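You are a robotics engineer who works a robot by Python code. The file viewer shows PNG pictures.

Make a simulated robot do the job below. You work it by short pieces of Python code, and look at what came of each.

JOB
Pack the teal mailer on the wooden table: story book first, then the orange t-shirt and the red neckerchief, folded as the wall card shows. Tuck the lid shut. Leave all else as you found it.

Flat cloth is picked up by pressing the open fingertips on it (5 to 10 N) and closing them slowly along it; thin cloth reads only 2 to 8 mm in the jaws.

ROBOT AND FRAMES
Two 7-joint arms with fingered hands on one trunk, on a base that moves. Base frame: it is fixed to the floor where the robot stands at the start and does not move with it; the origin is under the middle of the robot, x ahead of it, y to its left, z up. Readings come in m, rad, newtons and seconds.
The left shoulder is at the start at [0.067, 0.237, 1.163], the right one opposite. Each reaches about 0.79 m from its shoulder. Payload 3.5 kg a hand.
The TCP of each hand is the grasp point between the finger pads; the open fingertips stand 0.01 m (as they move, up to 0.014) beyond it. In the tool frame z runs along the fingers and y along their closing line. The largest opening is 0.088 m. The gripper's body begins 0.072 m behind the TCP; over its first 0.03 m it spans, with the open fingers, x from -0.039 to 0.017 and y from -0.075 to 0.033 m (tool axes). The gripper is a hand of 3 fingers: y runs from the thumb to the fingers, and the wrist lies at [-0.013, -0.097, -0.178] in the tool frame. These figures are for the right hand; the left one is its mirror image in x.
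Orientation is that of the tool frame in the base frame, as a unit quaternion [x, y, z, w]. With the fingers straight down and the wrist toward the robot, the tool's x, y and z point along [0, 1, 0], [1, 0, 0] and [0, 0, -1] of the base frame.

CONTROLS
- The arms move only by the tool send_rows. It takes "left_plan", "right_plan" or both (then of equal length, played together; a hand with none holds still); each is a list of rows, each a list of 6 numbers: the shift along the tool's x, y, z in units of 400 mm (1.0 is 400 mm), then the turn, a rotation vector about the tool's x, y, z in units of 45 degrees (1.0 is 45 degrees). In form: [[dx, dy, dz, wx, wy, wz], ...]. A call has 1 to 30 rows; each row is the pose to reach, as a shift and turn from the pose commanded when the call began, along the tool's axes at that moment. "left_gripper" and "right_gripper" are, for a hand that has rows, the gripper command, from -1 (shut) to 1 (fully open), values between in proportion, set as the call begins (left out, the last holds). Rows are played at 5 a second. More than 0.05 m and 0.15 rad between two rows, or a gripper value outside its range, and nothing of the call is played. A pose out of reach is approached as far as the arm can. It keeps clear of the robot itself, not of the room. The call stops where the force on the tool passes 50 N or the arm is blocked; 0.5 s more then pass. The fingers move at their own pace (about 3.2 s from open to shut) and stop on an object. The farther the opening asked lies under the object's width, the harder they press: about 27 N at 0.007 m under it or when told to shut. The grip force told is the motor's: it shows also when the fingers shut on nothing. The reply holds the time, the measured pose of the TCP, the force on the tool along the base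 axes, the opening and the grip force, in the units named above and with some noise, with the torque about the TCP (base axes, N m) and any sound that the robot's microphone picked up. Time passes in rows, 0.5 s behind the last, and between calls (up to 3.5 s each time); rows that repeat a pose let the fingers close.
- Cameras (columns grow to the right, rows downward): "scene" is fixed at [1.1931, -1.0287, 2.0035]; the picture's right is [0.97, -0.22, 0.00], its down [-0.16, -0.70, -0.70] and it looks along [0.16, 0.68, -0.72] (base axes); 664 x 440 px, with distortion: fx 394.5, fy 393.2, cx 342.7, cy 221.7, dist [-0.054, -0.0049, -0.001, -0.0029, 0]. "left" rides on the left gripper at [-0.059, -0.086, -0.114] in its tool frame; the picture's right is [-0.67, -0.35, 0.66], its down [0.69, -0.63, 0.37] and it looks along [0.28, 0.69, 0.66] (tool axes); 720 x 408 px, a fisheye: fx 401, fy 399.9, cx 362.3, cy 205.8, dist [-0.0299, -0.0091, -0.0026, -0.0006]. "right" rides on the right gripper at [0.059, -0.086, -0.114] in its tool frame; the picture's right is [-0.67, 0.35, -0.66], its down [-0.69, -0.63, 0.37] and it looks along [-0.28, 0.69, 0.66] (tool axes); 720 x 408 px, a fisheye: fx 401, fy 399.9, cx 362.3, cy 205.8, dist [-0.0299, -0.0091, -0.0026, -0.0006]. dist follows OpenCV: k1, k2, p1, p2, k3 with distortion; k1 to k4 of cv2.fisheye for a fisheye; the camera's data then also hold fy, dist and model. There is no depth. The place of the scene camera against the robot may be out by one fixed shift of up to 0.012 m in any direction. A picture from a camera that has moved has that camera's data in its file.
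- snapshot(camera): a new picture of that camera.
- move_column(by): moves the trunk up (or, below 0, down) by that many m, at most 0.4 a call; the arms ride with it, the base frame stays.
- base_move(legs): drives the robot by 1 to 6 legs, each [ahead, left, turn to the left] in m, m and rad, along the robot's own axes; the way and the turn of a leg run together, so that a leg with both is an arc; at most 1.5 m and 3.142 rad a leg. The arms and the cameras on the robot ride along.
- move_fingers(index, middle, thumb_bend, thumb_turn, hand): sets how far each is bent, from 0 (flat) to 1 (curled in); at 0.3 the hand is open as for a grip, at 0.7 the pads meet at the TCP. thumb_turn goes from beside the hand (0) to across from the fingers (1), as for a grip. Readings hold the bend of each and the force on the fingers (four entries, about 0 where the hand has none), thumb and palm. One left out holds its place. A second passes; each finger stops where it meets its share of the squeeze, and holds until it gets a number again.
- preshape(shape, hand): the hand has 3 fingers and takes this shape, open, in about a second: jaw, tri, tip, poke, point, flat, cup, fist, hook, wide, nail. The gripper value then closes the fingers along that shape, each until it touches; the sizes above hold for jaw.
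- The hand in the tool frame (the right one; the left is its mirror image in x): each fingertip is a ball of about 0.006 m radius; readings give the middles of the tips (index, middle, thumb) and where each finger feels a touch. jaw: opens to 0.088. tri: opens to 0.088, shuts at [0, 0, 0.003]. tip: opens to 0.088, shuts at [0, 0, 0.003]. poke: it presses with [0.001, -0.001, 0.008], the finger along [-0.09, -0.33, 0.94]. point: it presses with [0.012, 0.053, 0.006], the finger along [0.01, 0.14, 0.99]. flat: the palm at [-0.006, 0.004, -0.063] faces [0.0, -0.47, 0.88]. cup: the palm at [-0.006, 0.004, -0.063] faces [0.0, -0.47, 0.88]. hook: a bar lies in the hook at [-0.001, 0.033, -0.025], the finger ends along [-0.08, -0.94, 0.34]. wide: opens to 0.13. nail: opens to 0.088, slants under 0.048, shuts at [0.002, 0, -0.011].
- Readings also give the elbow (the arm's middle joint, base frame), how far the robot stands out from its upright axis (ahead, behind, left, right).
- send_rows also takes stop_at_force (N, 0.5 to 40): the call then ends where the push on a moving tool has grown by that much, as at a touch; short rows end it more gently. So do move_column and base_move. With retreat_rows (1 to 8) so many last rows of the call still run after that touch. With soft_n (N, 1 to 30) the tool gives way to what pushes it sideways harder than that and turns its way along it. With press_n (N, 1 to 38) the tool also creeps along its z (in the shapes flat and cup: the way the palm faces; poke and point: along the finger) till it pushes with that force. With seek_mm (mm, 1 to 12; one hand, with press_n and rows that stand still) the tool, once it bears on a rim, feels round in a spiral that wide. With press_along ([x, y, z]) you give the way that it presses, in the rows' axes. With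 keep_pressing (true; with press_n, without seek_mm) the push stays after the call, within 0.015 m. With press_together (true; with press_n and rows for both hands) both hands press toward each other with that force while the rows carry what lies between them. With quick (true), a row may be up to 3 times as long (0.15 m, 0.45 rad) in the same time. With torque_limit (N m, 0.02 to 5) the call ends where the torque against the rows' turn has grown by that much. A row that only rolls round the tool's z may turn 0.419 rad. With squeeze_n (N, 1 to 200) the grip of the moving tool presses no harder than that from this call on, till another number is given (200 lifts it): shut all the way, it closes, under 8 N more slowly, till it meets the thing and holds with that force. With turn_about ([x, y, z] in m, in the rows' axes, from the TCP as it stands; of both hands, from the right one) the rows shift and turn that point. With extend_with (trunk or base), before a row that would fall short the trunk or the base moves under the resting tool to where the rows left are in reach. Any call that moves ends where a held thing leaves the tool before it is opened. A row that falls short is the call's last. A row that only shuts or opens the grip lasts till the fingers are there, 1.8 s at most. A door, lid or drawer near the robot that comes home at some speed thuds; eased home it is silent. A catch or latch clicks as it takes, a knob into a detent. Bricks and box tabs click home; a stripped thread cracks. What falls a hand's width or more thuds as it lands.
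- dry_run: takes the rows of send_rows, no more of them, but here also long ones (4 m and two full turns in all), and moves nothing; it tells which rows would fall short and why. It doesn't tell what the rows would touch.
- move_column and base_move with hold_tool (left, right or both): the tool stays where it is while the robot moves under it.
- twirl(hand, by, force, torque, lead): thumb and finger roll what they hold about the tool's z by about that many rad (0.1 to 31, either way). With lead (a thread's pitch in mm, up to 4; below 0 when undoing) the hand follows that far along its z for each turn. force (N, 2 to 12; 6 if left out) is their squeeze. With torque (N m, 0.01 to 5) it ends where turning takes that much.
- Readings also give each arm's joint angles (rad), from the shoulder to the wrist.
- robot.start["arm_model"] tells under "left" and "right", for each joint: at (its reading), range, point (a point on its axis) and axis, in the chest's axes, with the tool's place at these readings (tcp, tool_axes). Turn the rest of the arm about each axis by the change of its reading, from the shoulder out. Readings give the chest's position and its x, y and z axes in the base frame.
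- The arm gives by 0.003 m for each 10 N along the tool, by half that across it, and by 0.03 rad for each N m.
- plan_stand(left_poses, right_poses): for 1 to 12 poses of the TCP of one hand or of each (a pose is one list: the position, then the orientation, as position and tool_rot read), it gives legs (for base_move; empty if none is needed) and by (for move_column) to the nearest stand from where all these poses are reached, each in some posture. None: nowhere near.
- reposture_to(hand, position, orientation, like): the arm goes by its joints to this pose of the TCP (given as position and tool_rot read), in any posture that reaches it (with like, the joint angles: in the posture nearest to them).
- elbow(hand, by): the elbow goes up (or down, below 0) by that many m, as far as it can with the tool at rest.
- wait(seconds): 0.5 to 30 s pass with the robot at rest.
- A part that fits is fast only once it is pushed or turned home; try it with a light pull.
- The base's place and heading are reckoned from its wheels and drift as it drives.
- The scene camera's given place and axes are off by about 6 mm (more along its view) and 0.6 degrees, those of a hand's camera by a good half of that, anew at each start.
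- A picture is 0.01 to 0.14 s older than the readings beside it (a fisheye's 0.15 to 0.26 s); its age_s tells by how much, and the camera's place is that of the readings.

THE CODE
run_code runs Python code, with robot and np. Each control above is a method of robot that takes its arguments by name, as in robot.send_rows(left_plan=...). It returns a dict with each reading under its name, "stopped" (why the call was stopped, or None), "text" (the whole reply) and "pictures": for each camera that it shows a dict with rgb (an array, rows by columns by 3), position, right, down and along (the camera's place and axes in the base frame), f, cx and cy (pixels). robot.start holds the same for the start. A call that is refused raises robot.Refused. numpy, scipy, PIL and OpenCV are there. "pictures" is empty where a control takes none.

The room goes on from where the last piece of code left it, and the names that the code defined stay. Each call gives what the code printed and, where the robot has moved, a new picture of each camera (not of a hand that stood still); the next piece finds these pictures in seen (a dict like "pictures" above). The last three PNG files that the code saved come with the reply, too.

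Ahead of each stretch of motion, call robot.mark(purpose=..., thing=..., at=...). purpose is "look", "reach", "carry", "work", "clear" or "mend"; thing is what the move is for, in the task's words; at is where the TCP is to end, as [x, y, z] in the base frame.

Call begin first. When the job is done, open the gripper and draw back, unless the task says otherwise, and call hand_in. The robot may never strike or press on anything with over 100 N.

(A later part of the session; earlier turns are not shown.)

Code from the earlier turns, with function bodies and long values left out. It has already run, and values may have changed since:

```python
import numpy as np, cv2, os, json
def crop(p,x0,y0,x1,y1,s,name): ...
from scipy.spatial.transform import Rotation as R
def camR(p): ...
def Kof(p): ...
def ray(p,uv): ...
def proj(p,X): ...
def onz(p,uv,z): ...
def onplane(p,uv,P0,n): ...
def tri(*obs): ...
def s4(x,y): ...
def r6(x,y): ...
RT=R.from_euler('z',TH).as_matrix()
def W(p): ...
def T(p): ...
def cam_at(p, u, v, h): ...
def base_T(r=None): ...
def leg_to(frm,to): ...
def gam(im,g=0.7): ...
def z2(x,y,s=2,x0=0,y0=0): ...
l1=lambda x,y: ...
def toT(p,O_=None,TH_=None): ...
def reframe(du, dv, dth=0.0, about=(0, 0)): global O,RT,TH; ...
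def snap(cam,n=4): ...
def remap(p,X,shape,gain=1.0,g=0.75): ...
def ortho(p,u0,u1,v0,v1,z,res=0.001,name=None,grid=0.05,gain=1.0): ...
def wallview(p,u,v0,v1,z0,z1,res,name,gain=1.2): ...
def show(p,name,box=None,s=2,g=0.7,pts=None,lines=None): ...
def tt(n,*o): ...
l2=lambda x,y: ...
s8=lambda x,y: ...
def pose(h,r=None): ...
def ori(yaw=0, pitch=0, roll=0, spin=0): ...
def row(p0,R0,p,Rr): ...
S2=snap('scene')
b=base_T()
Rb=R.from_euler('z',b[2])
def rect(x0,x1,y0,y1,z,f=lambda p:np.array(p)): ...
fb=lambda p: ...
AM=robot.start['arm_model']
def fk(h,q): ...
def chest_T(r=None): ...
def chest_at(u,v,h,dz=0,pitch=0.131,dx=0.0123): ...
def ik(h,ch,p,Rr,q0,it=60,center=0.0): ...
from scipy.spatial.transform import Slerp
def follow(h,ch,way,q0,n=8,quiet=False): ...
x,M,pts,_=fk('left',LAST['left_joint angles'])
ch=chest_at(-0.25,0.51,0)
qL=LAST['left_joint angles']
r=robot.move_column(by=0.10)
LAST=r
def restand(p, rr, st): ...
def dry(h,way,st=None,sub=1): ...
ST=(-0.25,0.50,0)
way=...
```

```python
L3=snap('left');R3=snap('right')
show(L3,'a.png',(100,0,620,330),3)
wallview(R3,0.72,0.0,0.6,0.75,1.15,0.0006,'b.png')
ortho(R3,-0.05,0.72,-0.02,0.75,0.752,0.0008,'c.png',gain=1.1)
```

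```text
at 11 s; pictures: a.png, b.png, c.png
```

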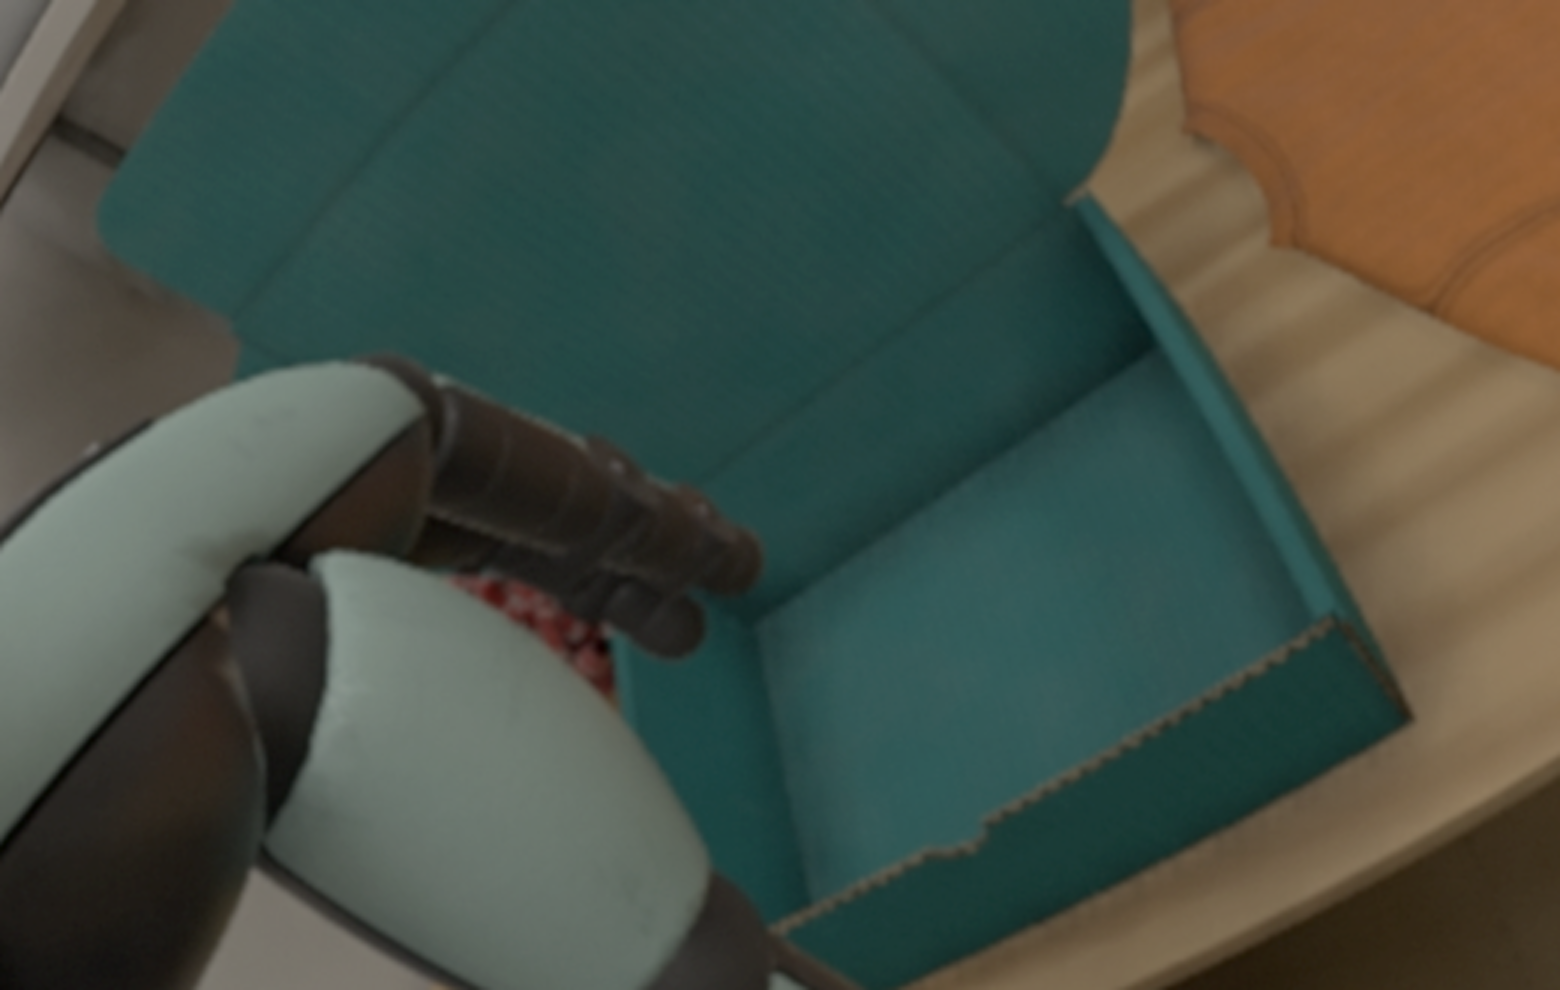

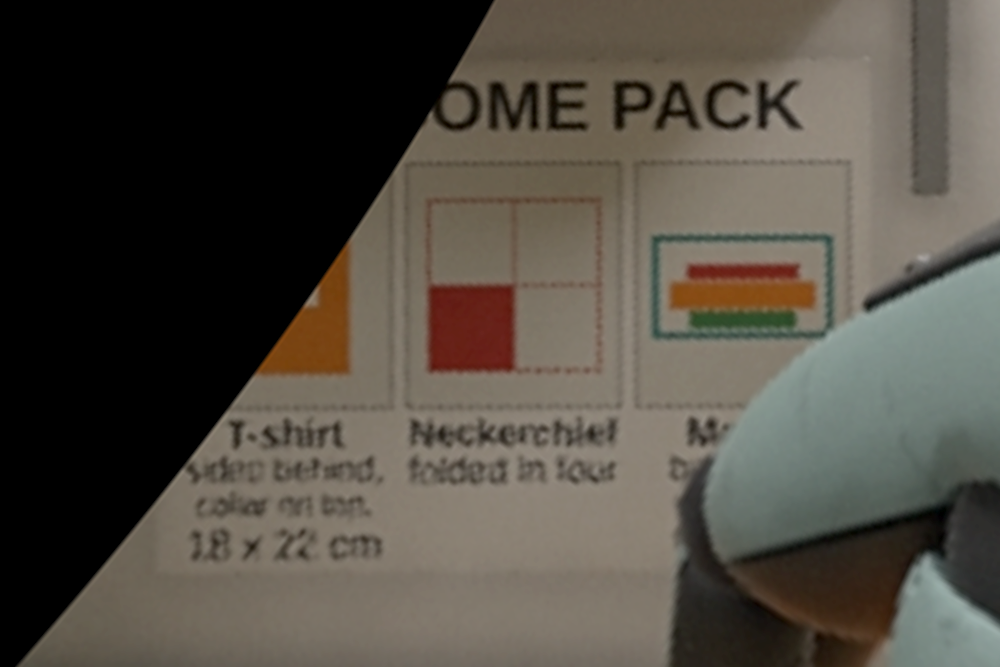

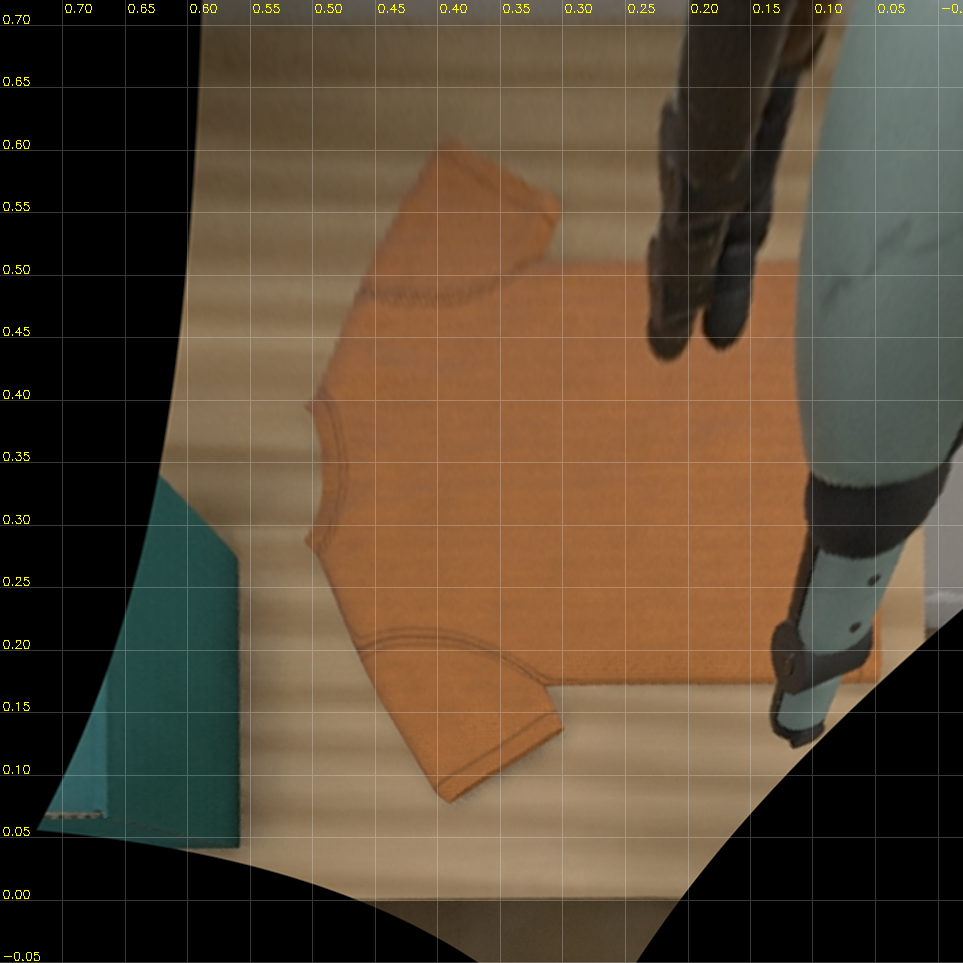

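```python
l3=lambda x,y:(L3,z2(x,y,3,100,0))
tt('nrb',l3(1411,718),l2(1093,411));tt('nrt',l3(1338,617),l2(1010,305));tt('rrt',l3(1078,200),l2(828,25));tt('in rrb',l3(1157,350),l2(895,152));tt('lid l',l3(235,325),l2(225,140))
print(onz(L3,[z2(757,625,3,100,0),z2(1157,350,3,100,0)],0.757))
from scipy.interpolate import PchipInterpolator
from scipy.spatial.transform import RotationSpline
def dense(p0,r0,way,smooth=True):
    ps=np.array([p0]+[w[0] for w in way],float); rs=R.concatenate([r0]+[w[1] for w in way])
    d=np.maximum(np.linalg.norm(np.diff(ps,axis=0),axis=1)/0.05,(rs[:-1].inv()*rs[1:]).magnitude()/0.15)+1e-3
    t=np.r_[0,np.cumsum(d)]; s=np.linspace(0,t[-1],600)
    P_=PchipInterpolator(t,ps)(s) if smooth else np.array([np.interp(s,t,ps[:,i]) for i in range(3)]).T
    return P_,Slerp(t,rs)(s)
def cost(P_,Rs,v,w): return np.r_[0,np.cumsum(np.maximum(np.linalg.norm(np.diff(P_,axis=0),axis=1)/v,(Rs[:-1].inv()*Rs[1:]).magnitude()/w))]
def ease(n,k=2):
    wt=np.ones(n)
    if n>=5:
        for i in range(k): f=(i+1)/(k+1); wt[i]=min(wt[i],f+0.1); wt[-1-i]=min(wt[-1-i],f)
    return np.cumsum(wt)/wt.sum(), wt.sum()
def mkrows(ways,v=0.04,w=0.135,smooth=True,n=None):
    D={h:dense(*pose(h),way,smooth) for h,way in ways.items()}
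    C={h:cost(*D[h],v,w) for h in D}; need=max(c[-1] for c in C.values())
    if n is None:
        n=1
        while ease(n)[1]<need: n+=1
    fr=ease(n)[0]; out={}
    for h in D:
        idx=np.clip(np.searchsorted(C[h],fr*C[h][-1]-1e-9),0,599); idx[-1]=599
        out[h]=[(D[h][0][i],D[h][1][int(i)]) for i in idx]
    return out
def rep(r,hs=('left','right')):
    if r['stopped']: print('STOPPED:',r['stopped'])
    for ln in r['text'].split('\n'):
        k=ln.split(':')[0]
        if k not in r and not ln.startswith('at ') and ln.strip(): print('  >',ln[:300])
    for k in r:
        if 'sound' in k or 'heard' in k: print(k,r[k])
    for h in hs:
        p,rr=pose(h,r); print(h,'p',p.round(4),'z',rr.as_matrix()[:,2].round(2),'F',(np.array(r[h+'_contact_force'])@RT).round(1),'w',r[h+'_width'],'g',r[h+'_finger_force'],'ff',r[h+'_finger forces'],'elb',T(r[h+'_elbow']).round(2),'q',np.round(r[h+'_joint angles'],2))
def send(seq,grip=None,quiet=False,**kw):
    global LAST
    n=len(next(iter(seq.values()))); i=0; ref={h:pose(h) for h in seq}
    while i<n:
        m=min(30,n-i); a={}
        for h in seq:
            a[h+'_plan']=[row(*ref[h],p,rr) for p,rr in seq[h][i:i+m]]
            if grip and h in grip and i==0: a[h+'_gripper']=grip[h]
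        r=robot.send_rows(**a,**kw); LAST=r
        if r['stopped']: break
        ref={h:seq[h][i+m-1] for h in seq}; i+=m
    if not quiet: rep(r,tuple(seq))
    return r
def go(left=None,right=None,grip=None,v=0.04,w=0.135,smooth=True,hold=0,n=None,quiet=False,**kw):
    ways={h:x for h,x in (('left',left),('right',right)) if x is not None}
    seq=mkrows(ways,v,w,smooth,n)
    for h in seq: seq[h]+= [seq[h][-1]]*hold
    return send(seq,grip,quiet,**kw)
def gw(width): return float(np.clip(width/0.088*2-1,-1,1))
def mark(purpose,thing,at): robot.mark(purpose=purpose,thing=thing,at=[float(x) for x in W(at)])
mark('reach','story book',[0.135,1.05,0.77])
go(left=[restand([0.13,0.90,1.06],ori(0,10,0,70),ST)])
if T(LAST['left_elbow'])[2]>1.22:
    l=leg_to(base_T(),ST); print(l)
    r=robot.base_move(legs=[l]); LAST=r; rep(r); print(base_T())
```

```text
nrb [0.0431 0.5588 0.7602] [[0.2, -0.2], [-0.2, 0.2]]
nrt [0.0423 0.5583 0.8639] [[0.2, -0.1], [-0.2, 0.2]]
rrt [0.2637 0.5617 0.8689] [[0.8, -0.6], [-0.9, 0.7]]
in rrb [0.2601 0.5807 0.7699] [[-0.8, 0.7], [0.9, -0.9]]
lid l [0.2676 0.8323 1.0901] [[0.3, -0.6], [-0.4, 0.6]]
[[0.2731 0.8456 0.757 ]
 [0.2723 0.5806 0.757 ]]
left p [-0.2195  0.7289  1.0634] z [ 0.16  0.04 -0.99] F [-0.6  0.1  0.7] w 0.0876 g 0.1 ff [0.0, 0.1, 0.0, 0.1, 0.1, 0.0] elb [-0.56  0.78  1.33] q [ 0.28  1.84 -0.53  1.87  2.71 -0.93 -1.19]
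[0.2663086653045478, 0.2215833276278941, -0.2502251157578453]
left p [0.1263 0.8892 1.0629] z [ 0.17 -0.   -0.99] F [-0.8 -1.4  0.6] w 0.0876 g 0.2 ff [0.0, 0.1, 0.0, 0.0, 0.0, 0.1] elb [-0.19  1.02  1.33] q [ 0.28  1.84 -0.53  1.87  2.71 -0.93 -1.19]
right p [0.2799 0.3391 1.0264] z [-0. -0. -1.] F [-0.2  0.3 -0.9] w 0.0876 g 0.1 ff [0.0, 0.0, 0.0, 0.0, 0.1, 0.0] elb [0.04 0.12 1.36] q [ 1.78  0.91 -1.96  1.79 -2.42  0.98 -1.8 ]
[-0.2555  0.4946 -0.0098]
at 17 s; pictures: scene, right, left
```

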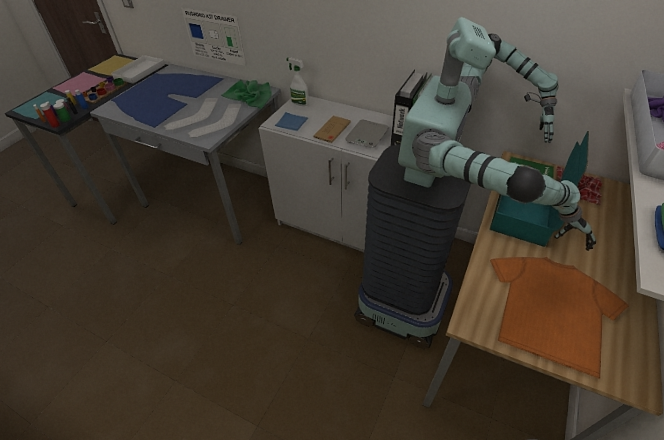

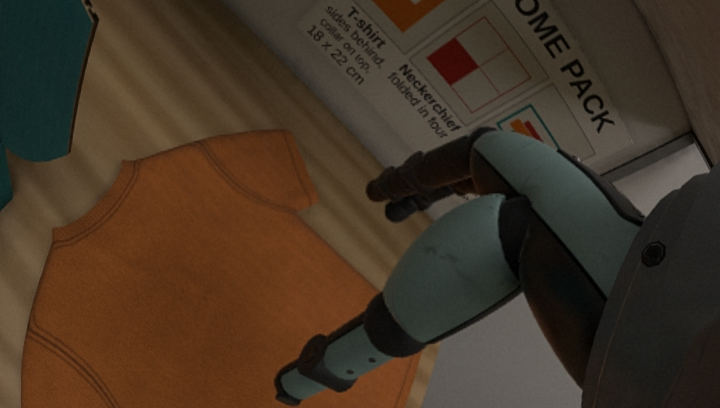

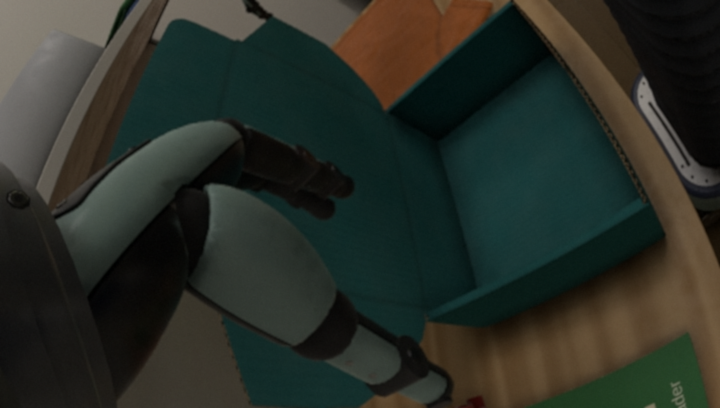

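```python
L4=snap('left');R4=snap('right')
BOX=dict(u0=0.044,u1=0.276,v0=0.559,v1=0.862,z0=0.755,z1=0.861)
def boxlines(B=BOX): return rect(B['u0'],B['u1'],B['v0'],B['v1'],B['z0'])+rect(B['u0'],B['u1'],B['v0'],B['v1'],B['z1'])
show(L4,'a.png',(320,0,720,408),3,lines=boxlines()+[([0,0.3,0.755],[0,1.2,0.755])])
ortho(L4,-0.1,0.45,0.4,1.15,0.755,0.0008,'b.png')
ortho(R4,0.1,0.72,0.0,0.75,0.755,0.0008,'c.png')
```

```text
at 17 s; pictures: a.png, b.png, c.png
```

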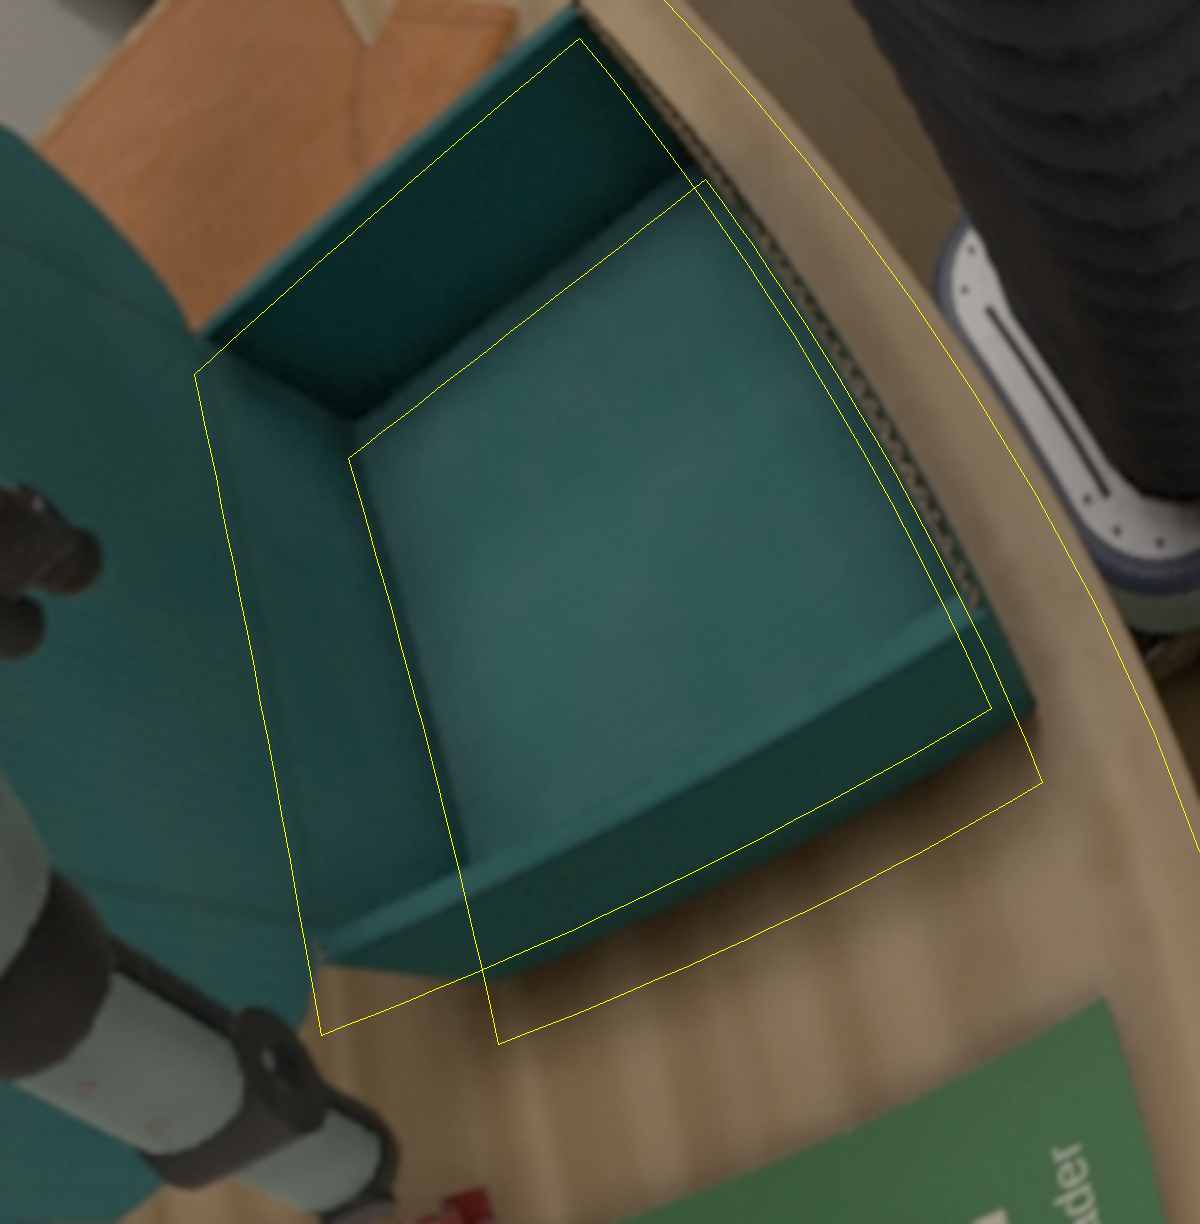

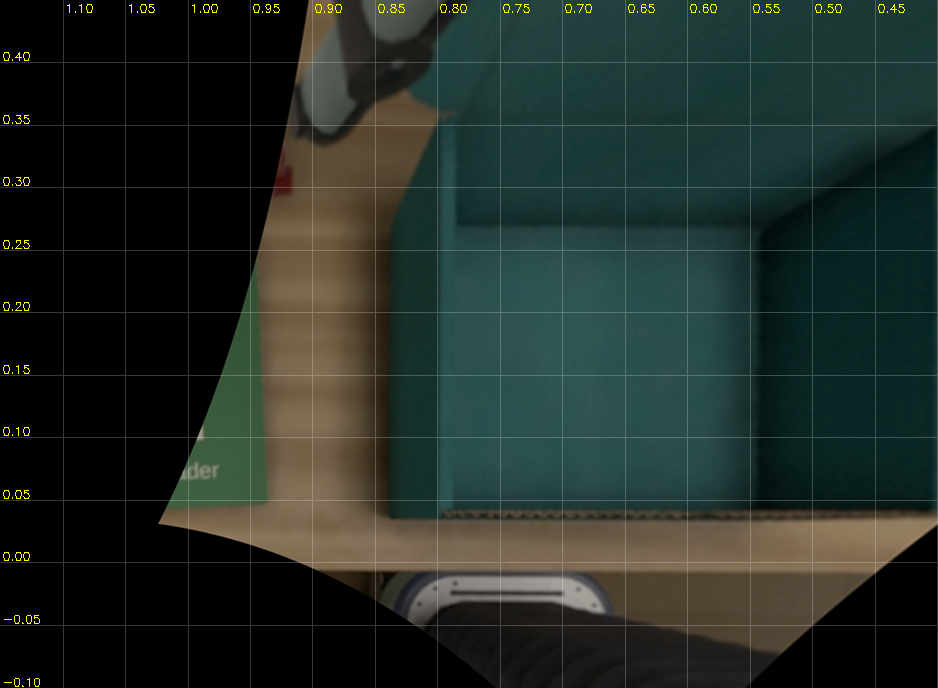

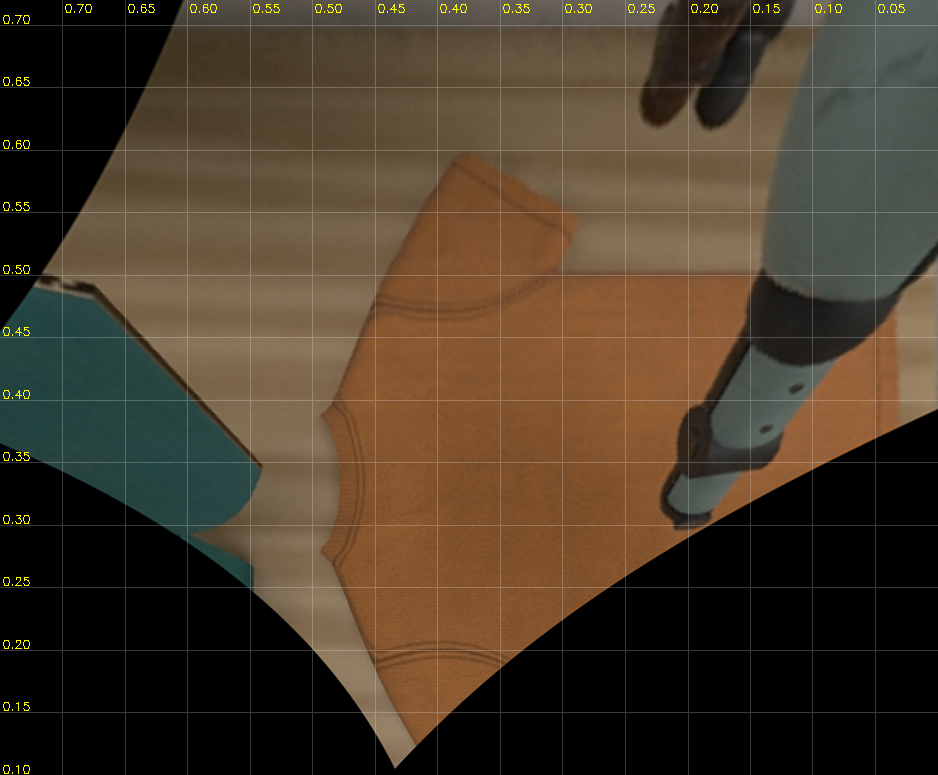

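```python
reframe(-0.007,-0.014,0.0)
TIPL=np.array([0.002,0.05,0.003])
def at(point,rr,off): return np.array(point,float)-rr.apply(off)
rp=ori(15,32,0,180)
way=[([0.135,0.97,0.97],ori(8,20,0,130)),(at([0.125,1.04,0.85],rp,TIPL),rp)]
dry('left',way+[(at([0.138,1.045,0.76],rp,TIPL),rp),(at([0.025,1.0,0.76],rp,TIPL),rp)])
go(left=way)
L5=snap('left')
ortho(L5,-0.15,0.35,0.75,1.25,0.76,0.0006,'a.png')
```

```text
every row is in reach
left fingertips at the last pose, as now bent (base frame): [[2.266, 0.279, 0.762], [2.26, 0.267, 0.761], [2.34, 0.242, 0.816]]
left p [0.1629 1.0521 0.8797] z [ 0.51  0.13 -0.85] F [-0.3  2.   2.3] w 0.0876 g 0.0 ff [0.1, 0.1, 0.0, 0.0, 0.0, 0.0] elb [-0.12  1.02  1.17] q [ 0.44  1.25 -0.64  1.28  1.88 -1.62 -2.37]
at 20 s; pictures: scene, left, a.png
```

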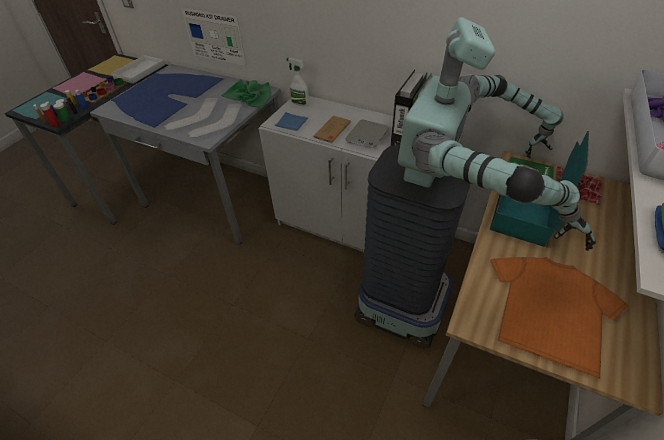

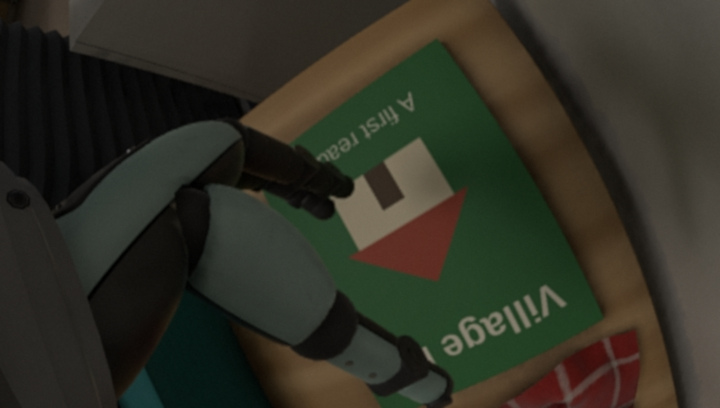

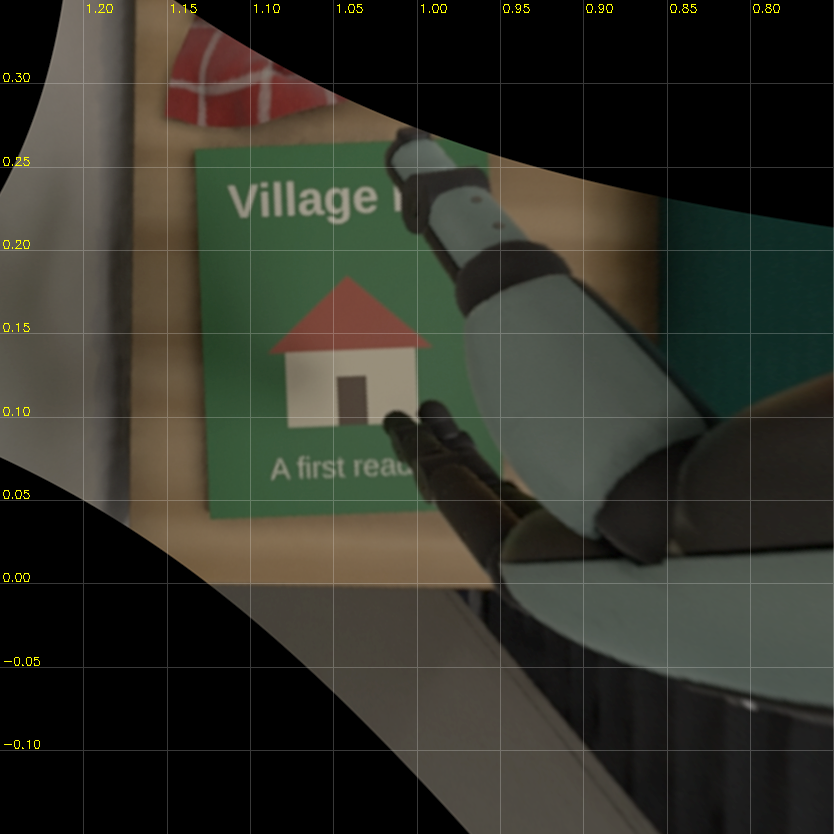

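```python
go(left=[(at([0.135,1.04,0.788],rp,TIPL),rp)],v=0.03,quiet=True)
r=go(left=[(at([0.135,1.04,0.755],rp,TIPL),rp)],v=0.005,stop_at_force=5)
p,rr=pose('left'); print([ (p+rr.apply(t)).round(4) for t in LAST['left_fingertips']], LAST['left_bend'])
```

```text
STOPPED: stopped in row 6 (left hand): the force on the tool changed by as much as was asked; the commanded pose now lies on the row's line, as far along as the tool got
left p [0.1748 1.0524 0.8043] z [ 0.51  0.13 -0.85] F [-2.9  2.3  1.4] w 0.0876 g 0.1 ff [0.1, 1.4, 0.1, 0.1, 0.0, 0.0] elb [-0.09  0.98  1.13] q [ 0.48  1.04 -0.66  1.    1.73 -1.5  -2.54]
[array([0.1339, 1.0466, 0.7768]), array([0.1371, 1.0337, 0.7751]), array([0.2168, 1.0639, 0.8296])] [0.3, 0.3, 0.3, 0.97]
at 24 s; pictures: scene, left
```

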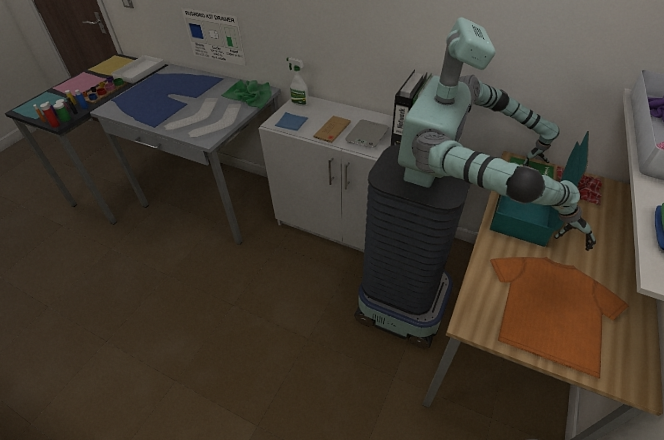

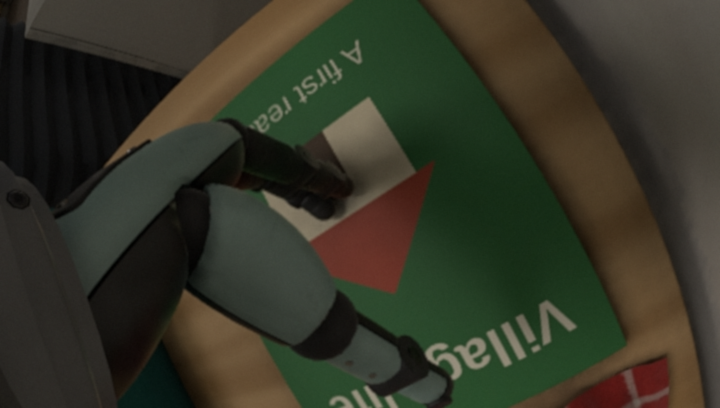

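```python
L6=snap('left')
print(onz(L5,[(441,41),(603,318)],0.769),onz(L6,[(627,346),(372,97)],0.769),onz(L5,[(420,138)],0.769))
def along(h,d): return pose(h)[1].inv().apply(d).tolist()
p,rr=pose('left'); tgt=p+[-0.108,-0.035,0]
mark('work','story book',tgt)
seq=mkrows({'left':[(tgt,rr)]},v=0.011); seq['left']=[(p,rr)]*2+seq['left']
r=send(seq,press_n=6,press_along=along('left',[0,0,-1]))
L7=snap('left'); ortho(L7,-0.15,0.35,0.75,1.25,0.769,0.0006,'a.png')
```

```text
[[0.0466 1.1252 0.769 ]
 [0.2571 1.1323 0.769 ]] [[0.2595 1.1334 0.769 ]
 [0.0984 1.0793 0.769 ]] [[0.0971 1.0786 0.769 ]]
left p [0.0664 1.0172 0.8004] z [ 0.51  0.14 -0.85] F [0.2 2.  1.1] w 0.0876 g 0.1 ff [0.1, 0.0, 0.1, 0.0, 0.1, 0.1] elb [-0.18  1.03  1.16] q [ 0.11  1.28 -0.63  1.56  1.64 -1.3  -2.31]
at 27 s; pictures: scene, left, a.png
```

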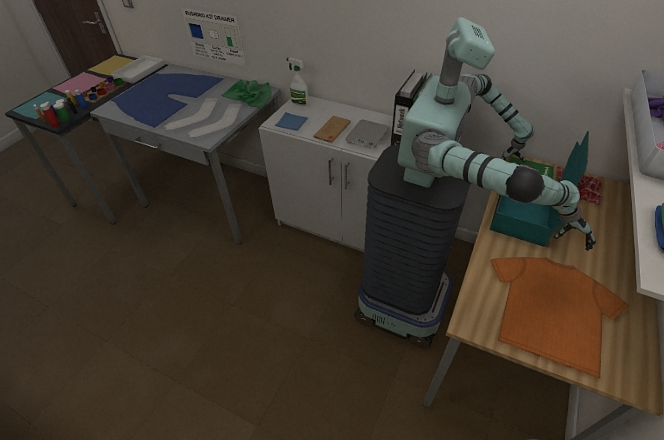

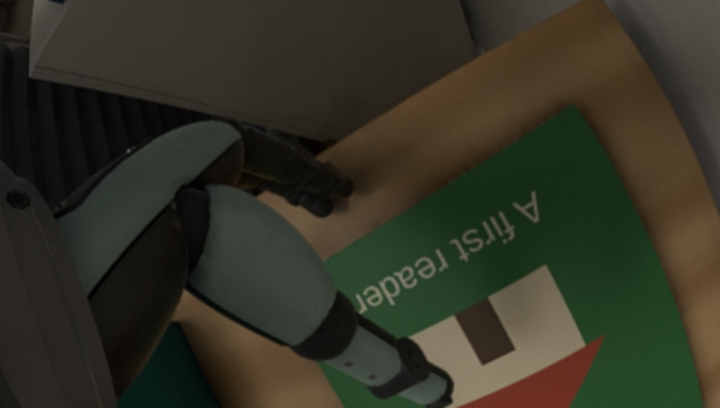

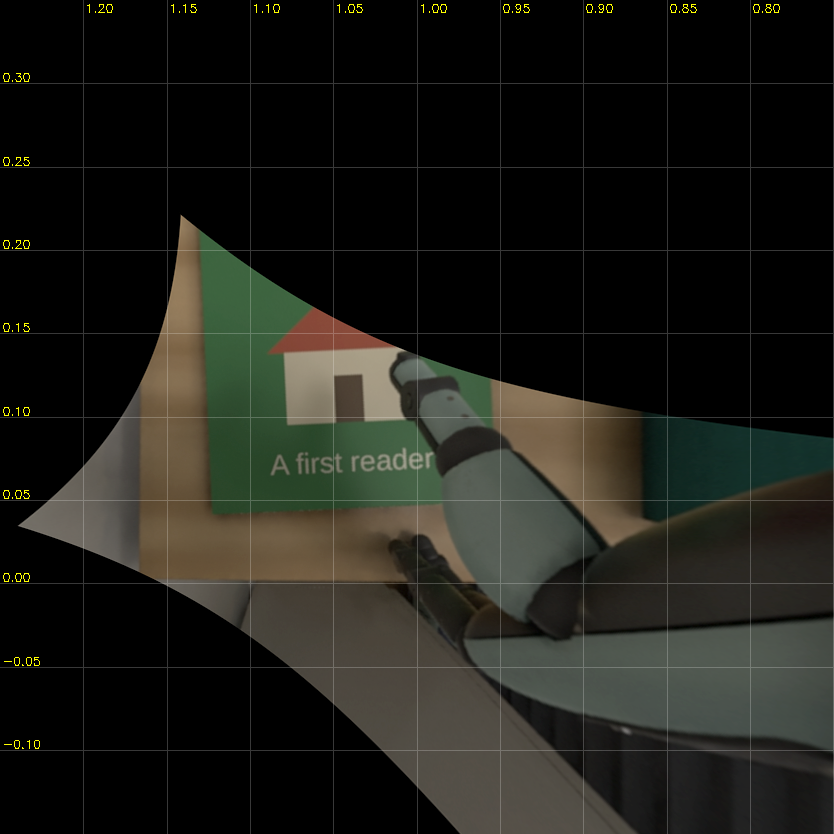

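```python
mark('mend','story book',at([0.135,1.04,0.775],rp,TIPL))
go(left=[(at([0.03,1.008,0.79],rp,TIPL),rp),(at([0.10,1.03,0.795],rp,TIPL),rp),(at([0.135,1.04,0.779],rp,TIPL),rp)],v=0.03,quiet=True)
p,rr=pose('left')
r=send({'left':[(p,rr)]*5},press_n=14,press_along=along('left',[0,0,-1]))
p,rr=pose('left'); print([ (p+rr.apply(t)).round(4) for t in LAST['left_fingertips']], LAST['left_bend'])
```

```text
left p [0.1723 1.0518 0.8023] z [ 0.5   0.13 -0.85] F [-1.8  0.8 15.5] w 0.0867 g 0.0 ff [0.0, 13.4, 0.1, 0.0, 0.0, 0.0] elb [-0.09  0.98  1.12] q [ 0.49  1.03 -0.66  0.96  1.73 -1.51 -2.56]
[array([0.1312, 1.046 , 0.7752]), array([0.1374, 1.0339, 0.7752]), array([0.2146, 1.0634, 0.8272])] [0.3, 0.33, 0.3, 0.97]
at 30 s; pictures: scene, left
```

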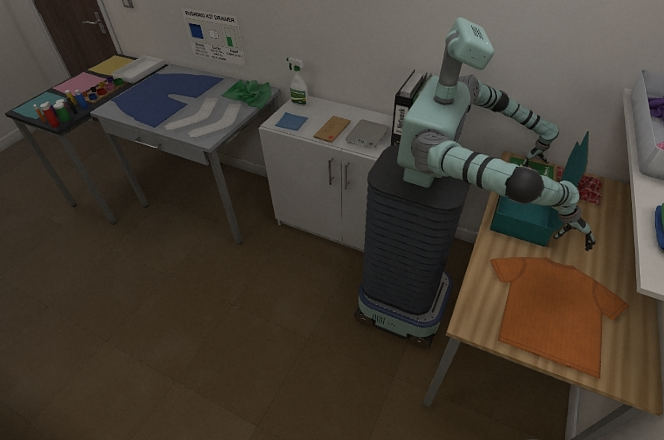

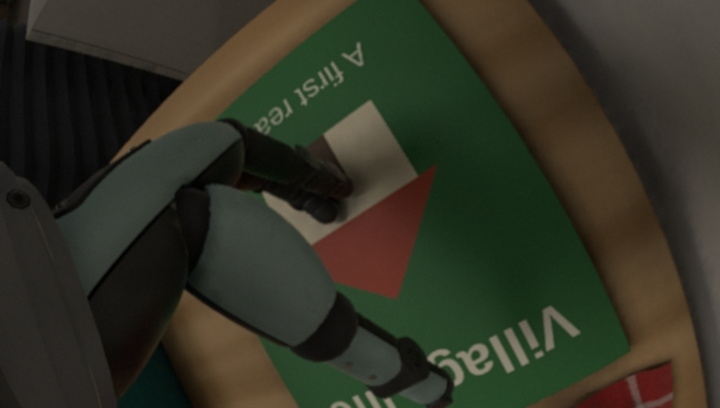

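```python
p,rr=pose('left'); tgt=p+[-0.04,-0.013,0]
mark('work','story book',p+[-0.108,-0.035,0])
seq=mkrows({'left':[(tgt,rr)]},v=0.008)
r=send(seq,press_n=14,press_along=along('left',[0,0,-1]))
p,rr=pose('left'); print([ (p+rr.apply(t)).round(4) for t in LAST['left_fingertips']], LAST['left_bend'])
L7=snap('left'); ortho(L7,-0.15,0.35,0.75,1.25,0.769,0.0006,'a.png')
```

```text
left p [0.1351 1.0389 0.8035] z [ 0.51  0.14 -0.85] F [ 4.2  3.  18.7] w 0.087 g 0.0 ff [0.0, 15.7, 0.0, 0.0, 0.0, 0.0] elb [-0.13  1.    1.13] q [ 0.34  1.14 -0.65  1.23  1.72 -1.45 -2.44]
[array([0.0937, 1.0331, 0.7755]), array([0.0982, 1.0182, 0.7743]), array([0.1772, 1.0506, 0.8287])] [0.3, 0.3, 0.3, 0.97]
at 32 s; pictures: scene, left, a.png
```

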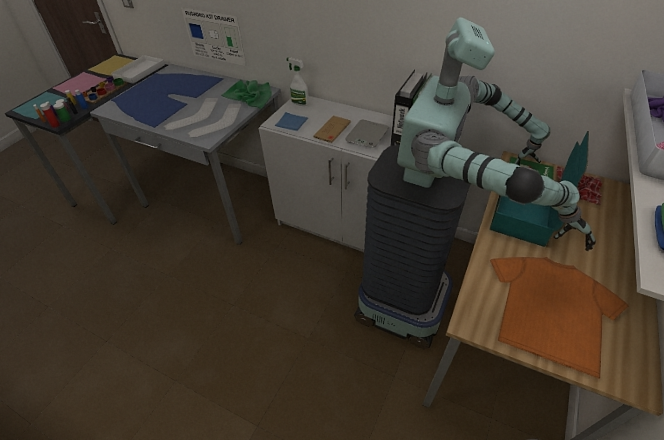

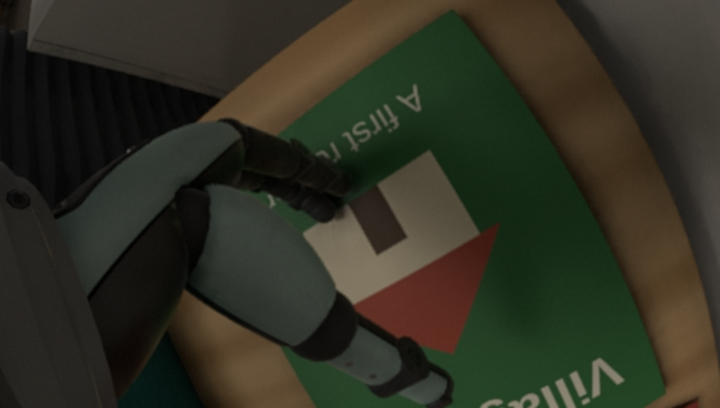

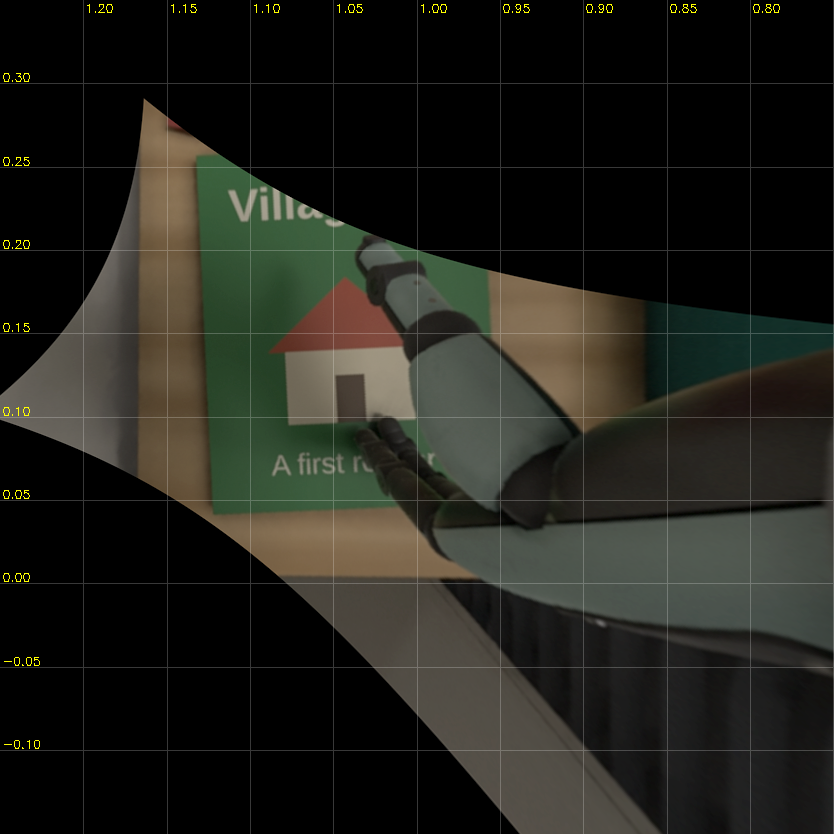

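```python
rh=ori(2,-12,0,0)
hook=at([0.274,1.048,0.765],rh,TIPL)
mark('mend','story book',hook)
p,rr=pose('left')
way=[(p+[0.0,-0.01,0.035],ori(12,25,0,165)),([0.15,0.98,0.87],ori(8,8,0,90)),(hook+[-0.005,-0.005,0.085],ori(2,-8,0,15)),(hook+[0,0,0.055],rh)]
dry('left',way+[(hook,rh)])
go(left=way,w=0.14)
L8=snap('left'); ortho(L8,0.05,0.65,0.75,1.25,0.765,0.0006,'a.png')
```

```text
every row is in reach
left fingertips at the last pose, as now bent (base frame): [[2.484, 0.153, 0.76], [2.492, 0.164, 0.759], [2.408, 0.214, 0.782]]
left p [0.2245 1.0453 0.8273] z [-0.2  -0.01 -0.98] F [ 0.1 -0.1  1.1] w 0.0834 g 0.2 ff [0.0, 0.0, 0.0, 0.1, 0.0, 0.0] elb [-0.08  1.    1.17] q [ 0.65  1.18 -1.05  0.98  1.81 -0.7   0.06]
at 37 s; pictures: scene, left, a.png
```

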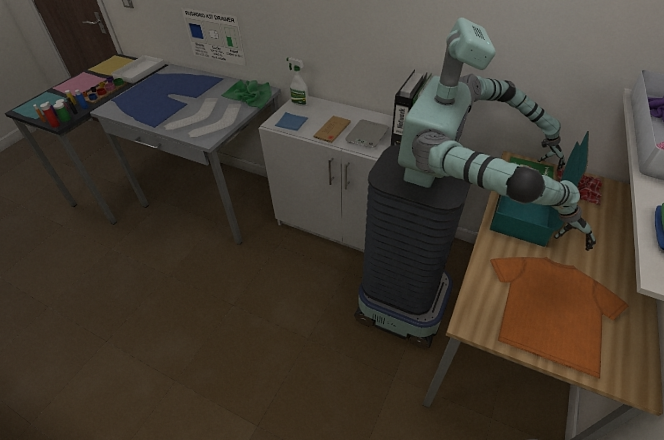

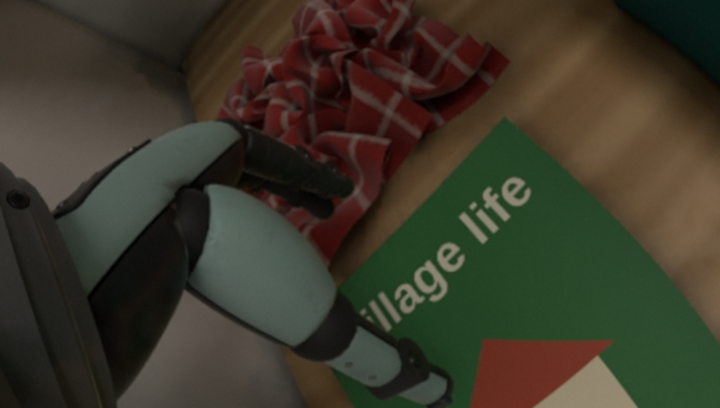

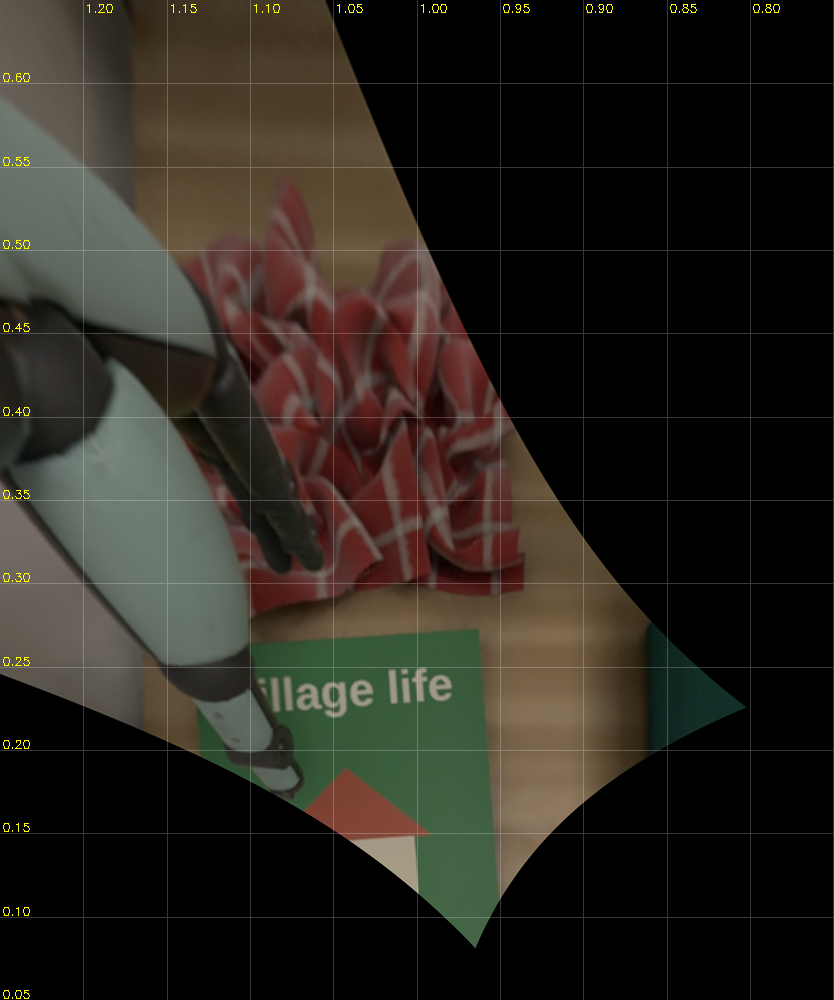

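```python
def tips(h):
    p,rr=pose(h); return np.array([p+rr.apply(t) for t in LAST[h+'_fingertips']])
print(LAST['left_fingertips'],LAST['left_bend'])
hook=at([0.277,1.048,0.765],rh,TIPL)
go(left=[(hook+[0,0,0.014],rh)],v=0.025,grip={'left':1.0},quiet=True)
r=go(left=[(hook+[0,0,-0.008],rh)],v=0.004,stop_at_force=5)
print(tips('left'))
```

```text
[[-0.0055, 0.0488, 0.0018], [0.0104, 0.0503, 0.0032], [-0.0003, -0.0504, 0.0016]] [0.3, 0.3, 0.28, 0.97]
STOPPED: stopped in row 6 (left hand): the force on the tool changed by as much as was asked; the commanded pose now lies on the row's line, as far along as the tool got
left p [0.2289 1.044  0.7795] z [-0.21 -0.01 -0.98] F [ 0.6 -0.1  1.4] w 0.0828 g 0.1 ff [0.0, 0.8, 0.0, 0.0, 0.0, 0.0] elb [-0.06  0.96  1.13] q [ 0.64  0.99 -0.99  0.7   1.88 -0.69 -0.16]
[[0.2765 1.0401 0.7676]
 [0.2765 1.055  0.7658]
 [0.1793 1.0419 0.7884]]
at 40 s; pictures: scene, left
```

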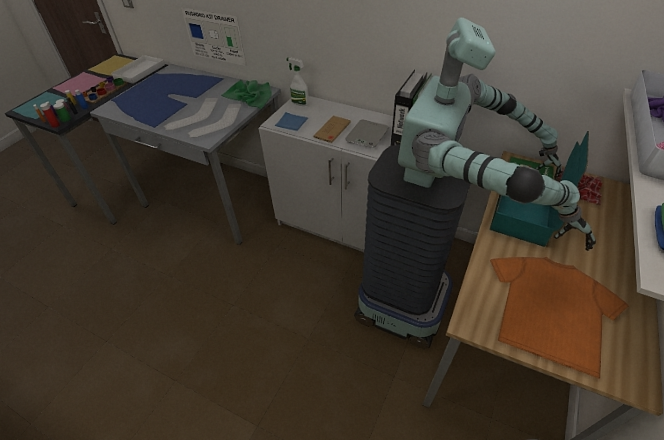

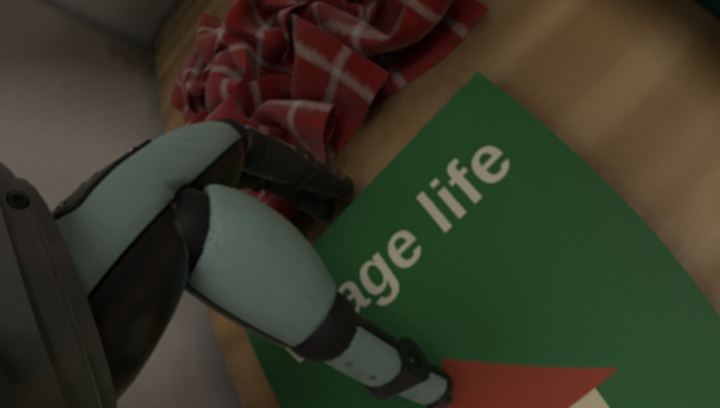

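```python
ZT=0.760
p,rr=pose('left')
mark('work','story book',p+[-0.115,-0.008,0])
go(left=[(p+[-0.08,-0.005,-0.0005],rh)],v=0.012)
print(tips('left'))
L9=snap('left'); S9=snap('scene'); ortho(L9,-0.1,0.45,0.75,1.25,0.769,0.0006,'a.png'); show(S9,'b.png',(470,110,620,230),6)
```

```text
left p [0.1489 1.0395 0.7797] z [-0.21 -0.   -0.98] F [-0.2 -2.3  4.2] w 0.0831 g 0.1 ff [0.4, 1.5, 0.0, 0.0, 0.0, 0.0] elb [-0.13  1.02  1.16] q [ 0.44  1.26 -1.06  1.19  1.64 -0.48  0.15]
[[0.1964 1.0357 0.7679]
 [0.1969 1.0499 0.7663]
 [0.0993 1.0375 0.7885]]
at 42 s; pictures: scene, left, a.png, b.png
```

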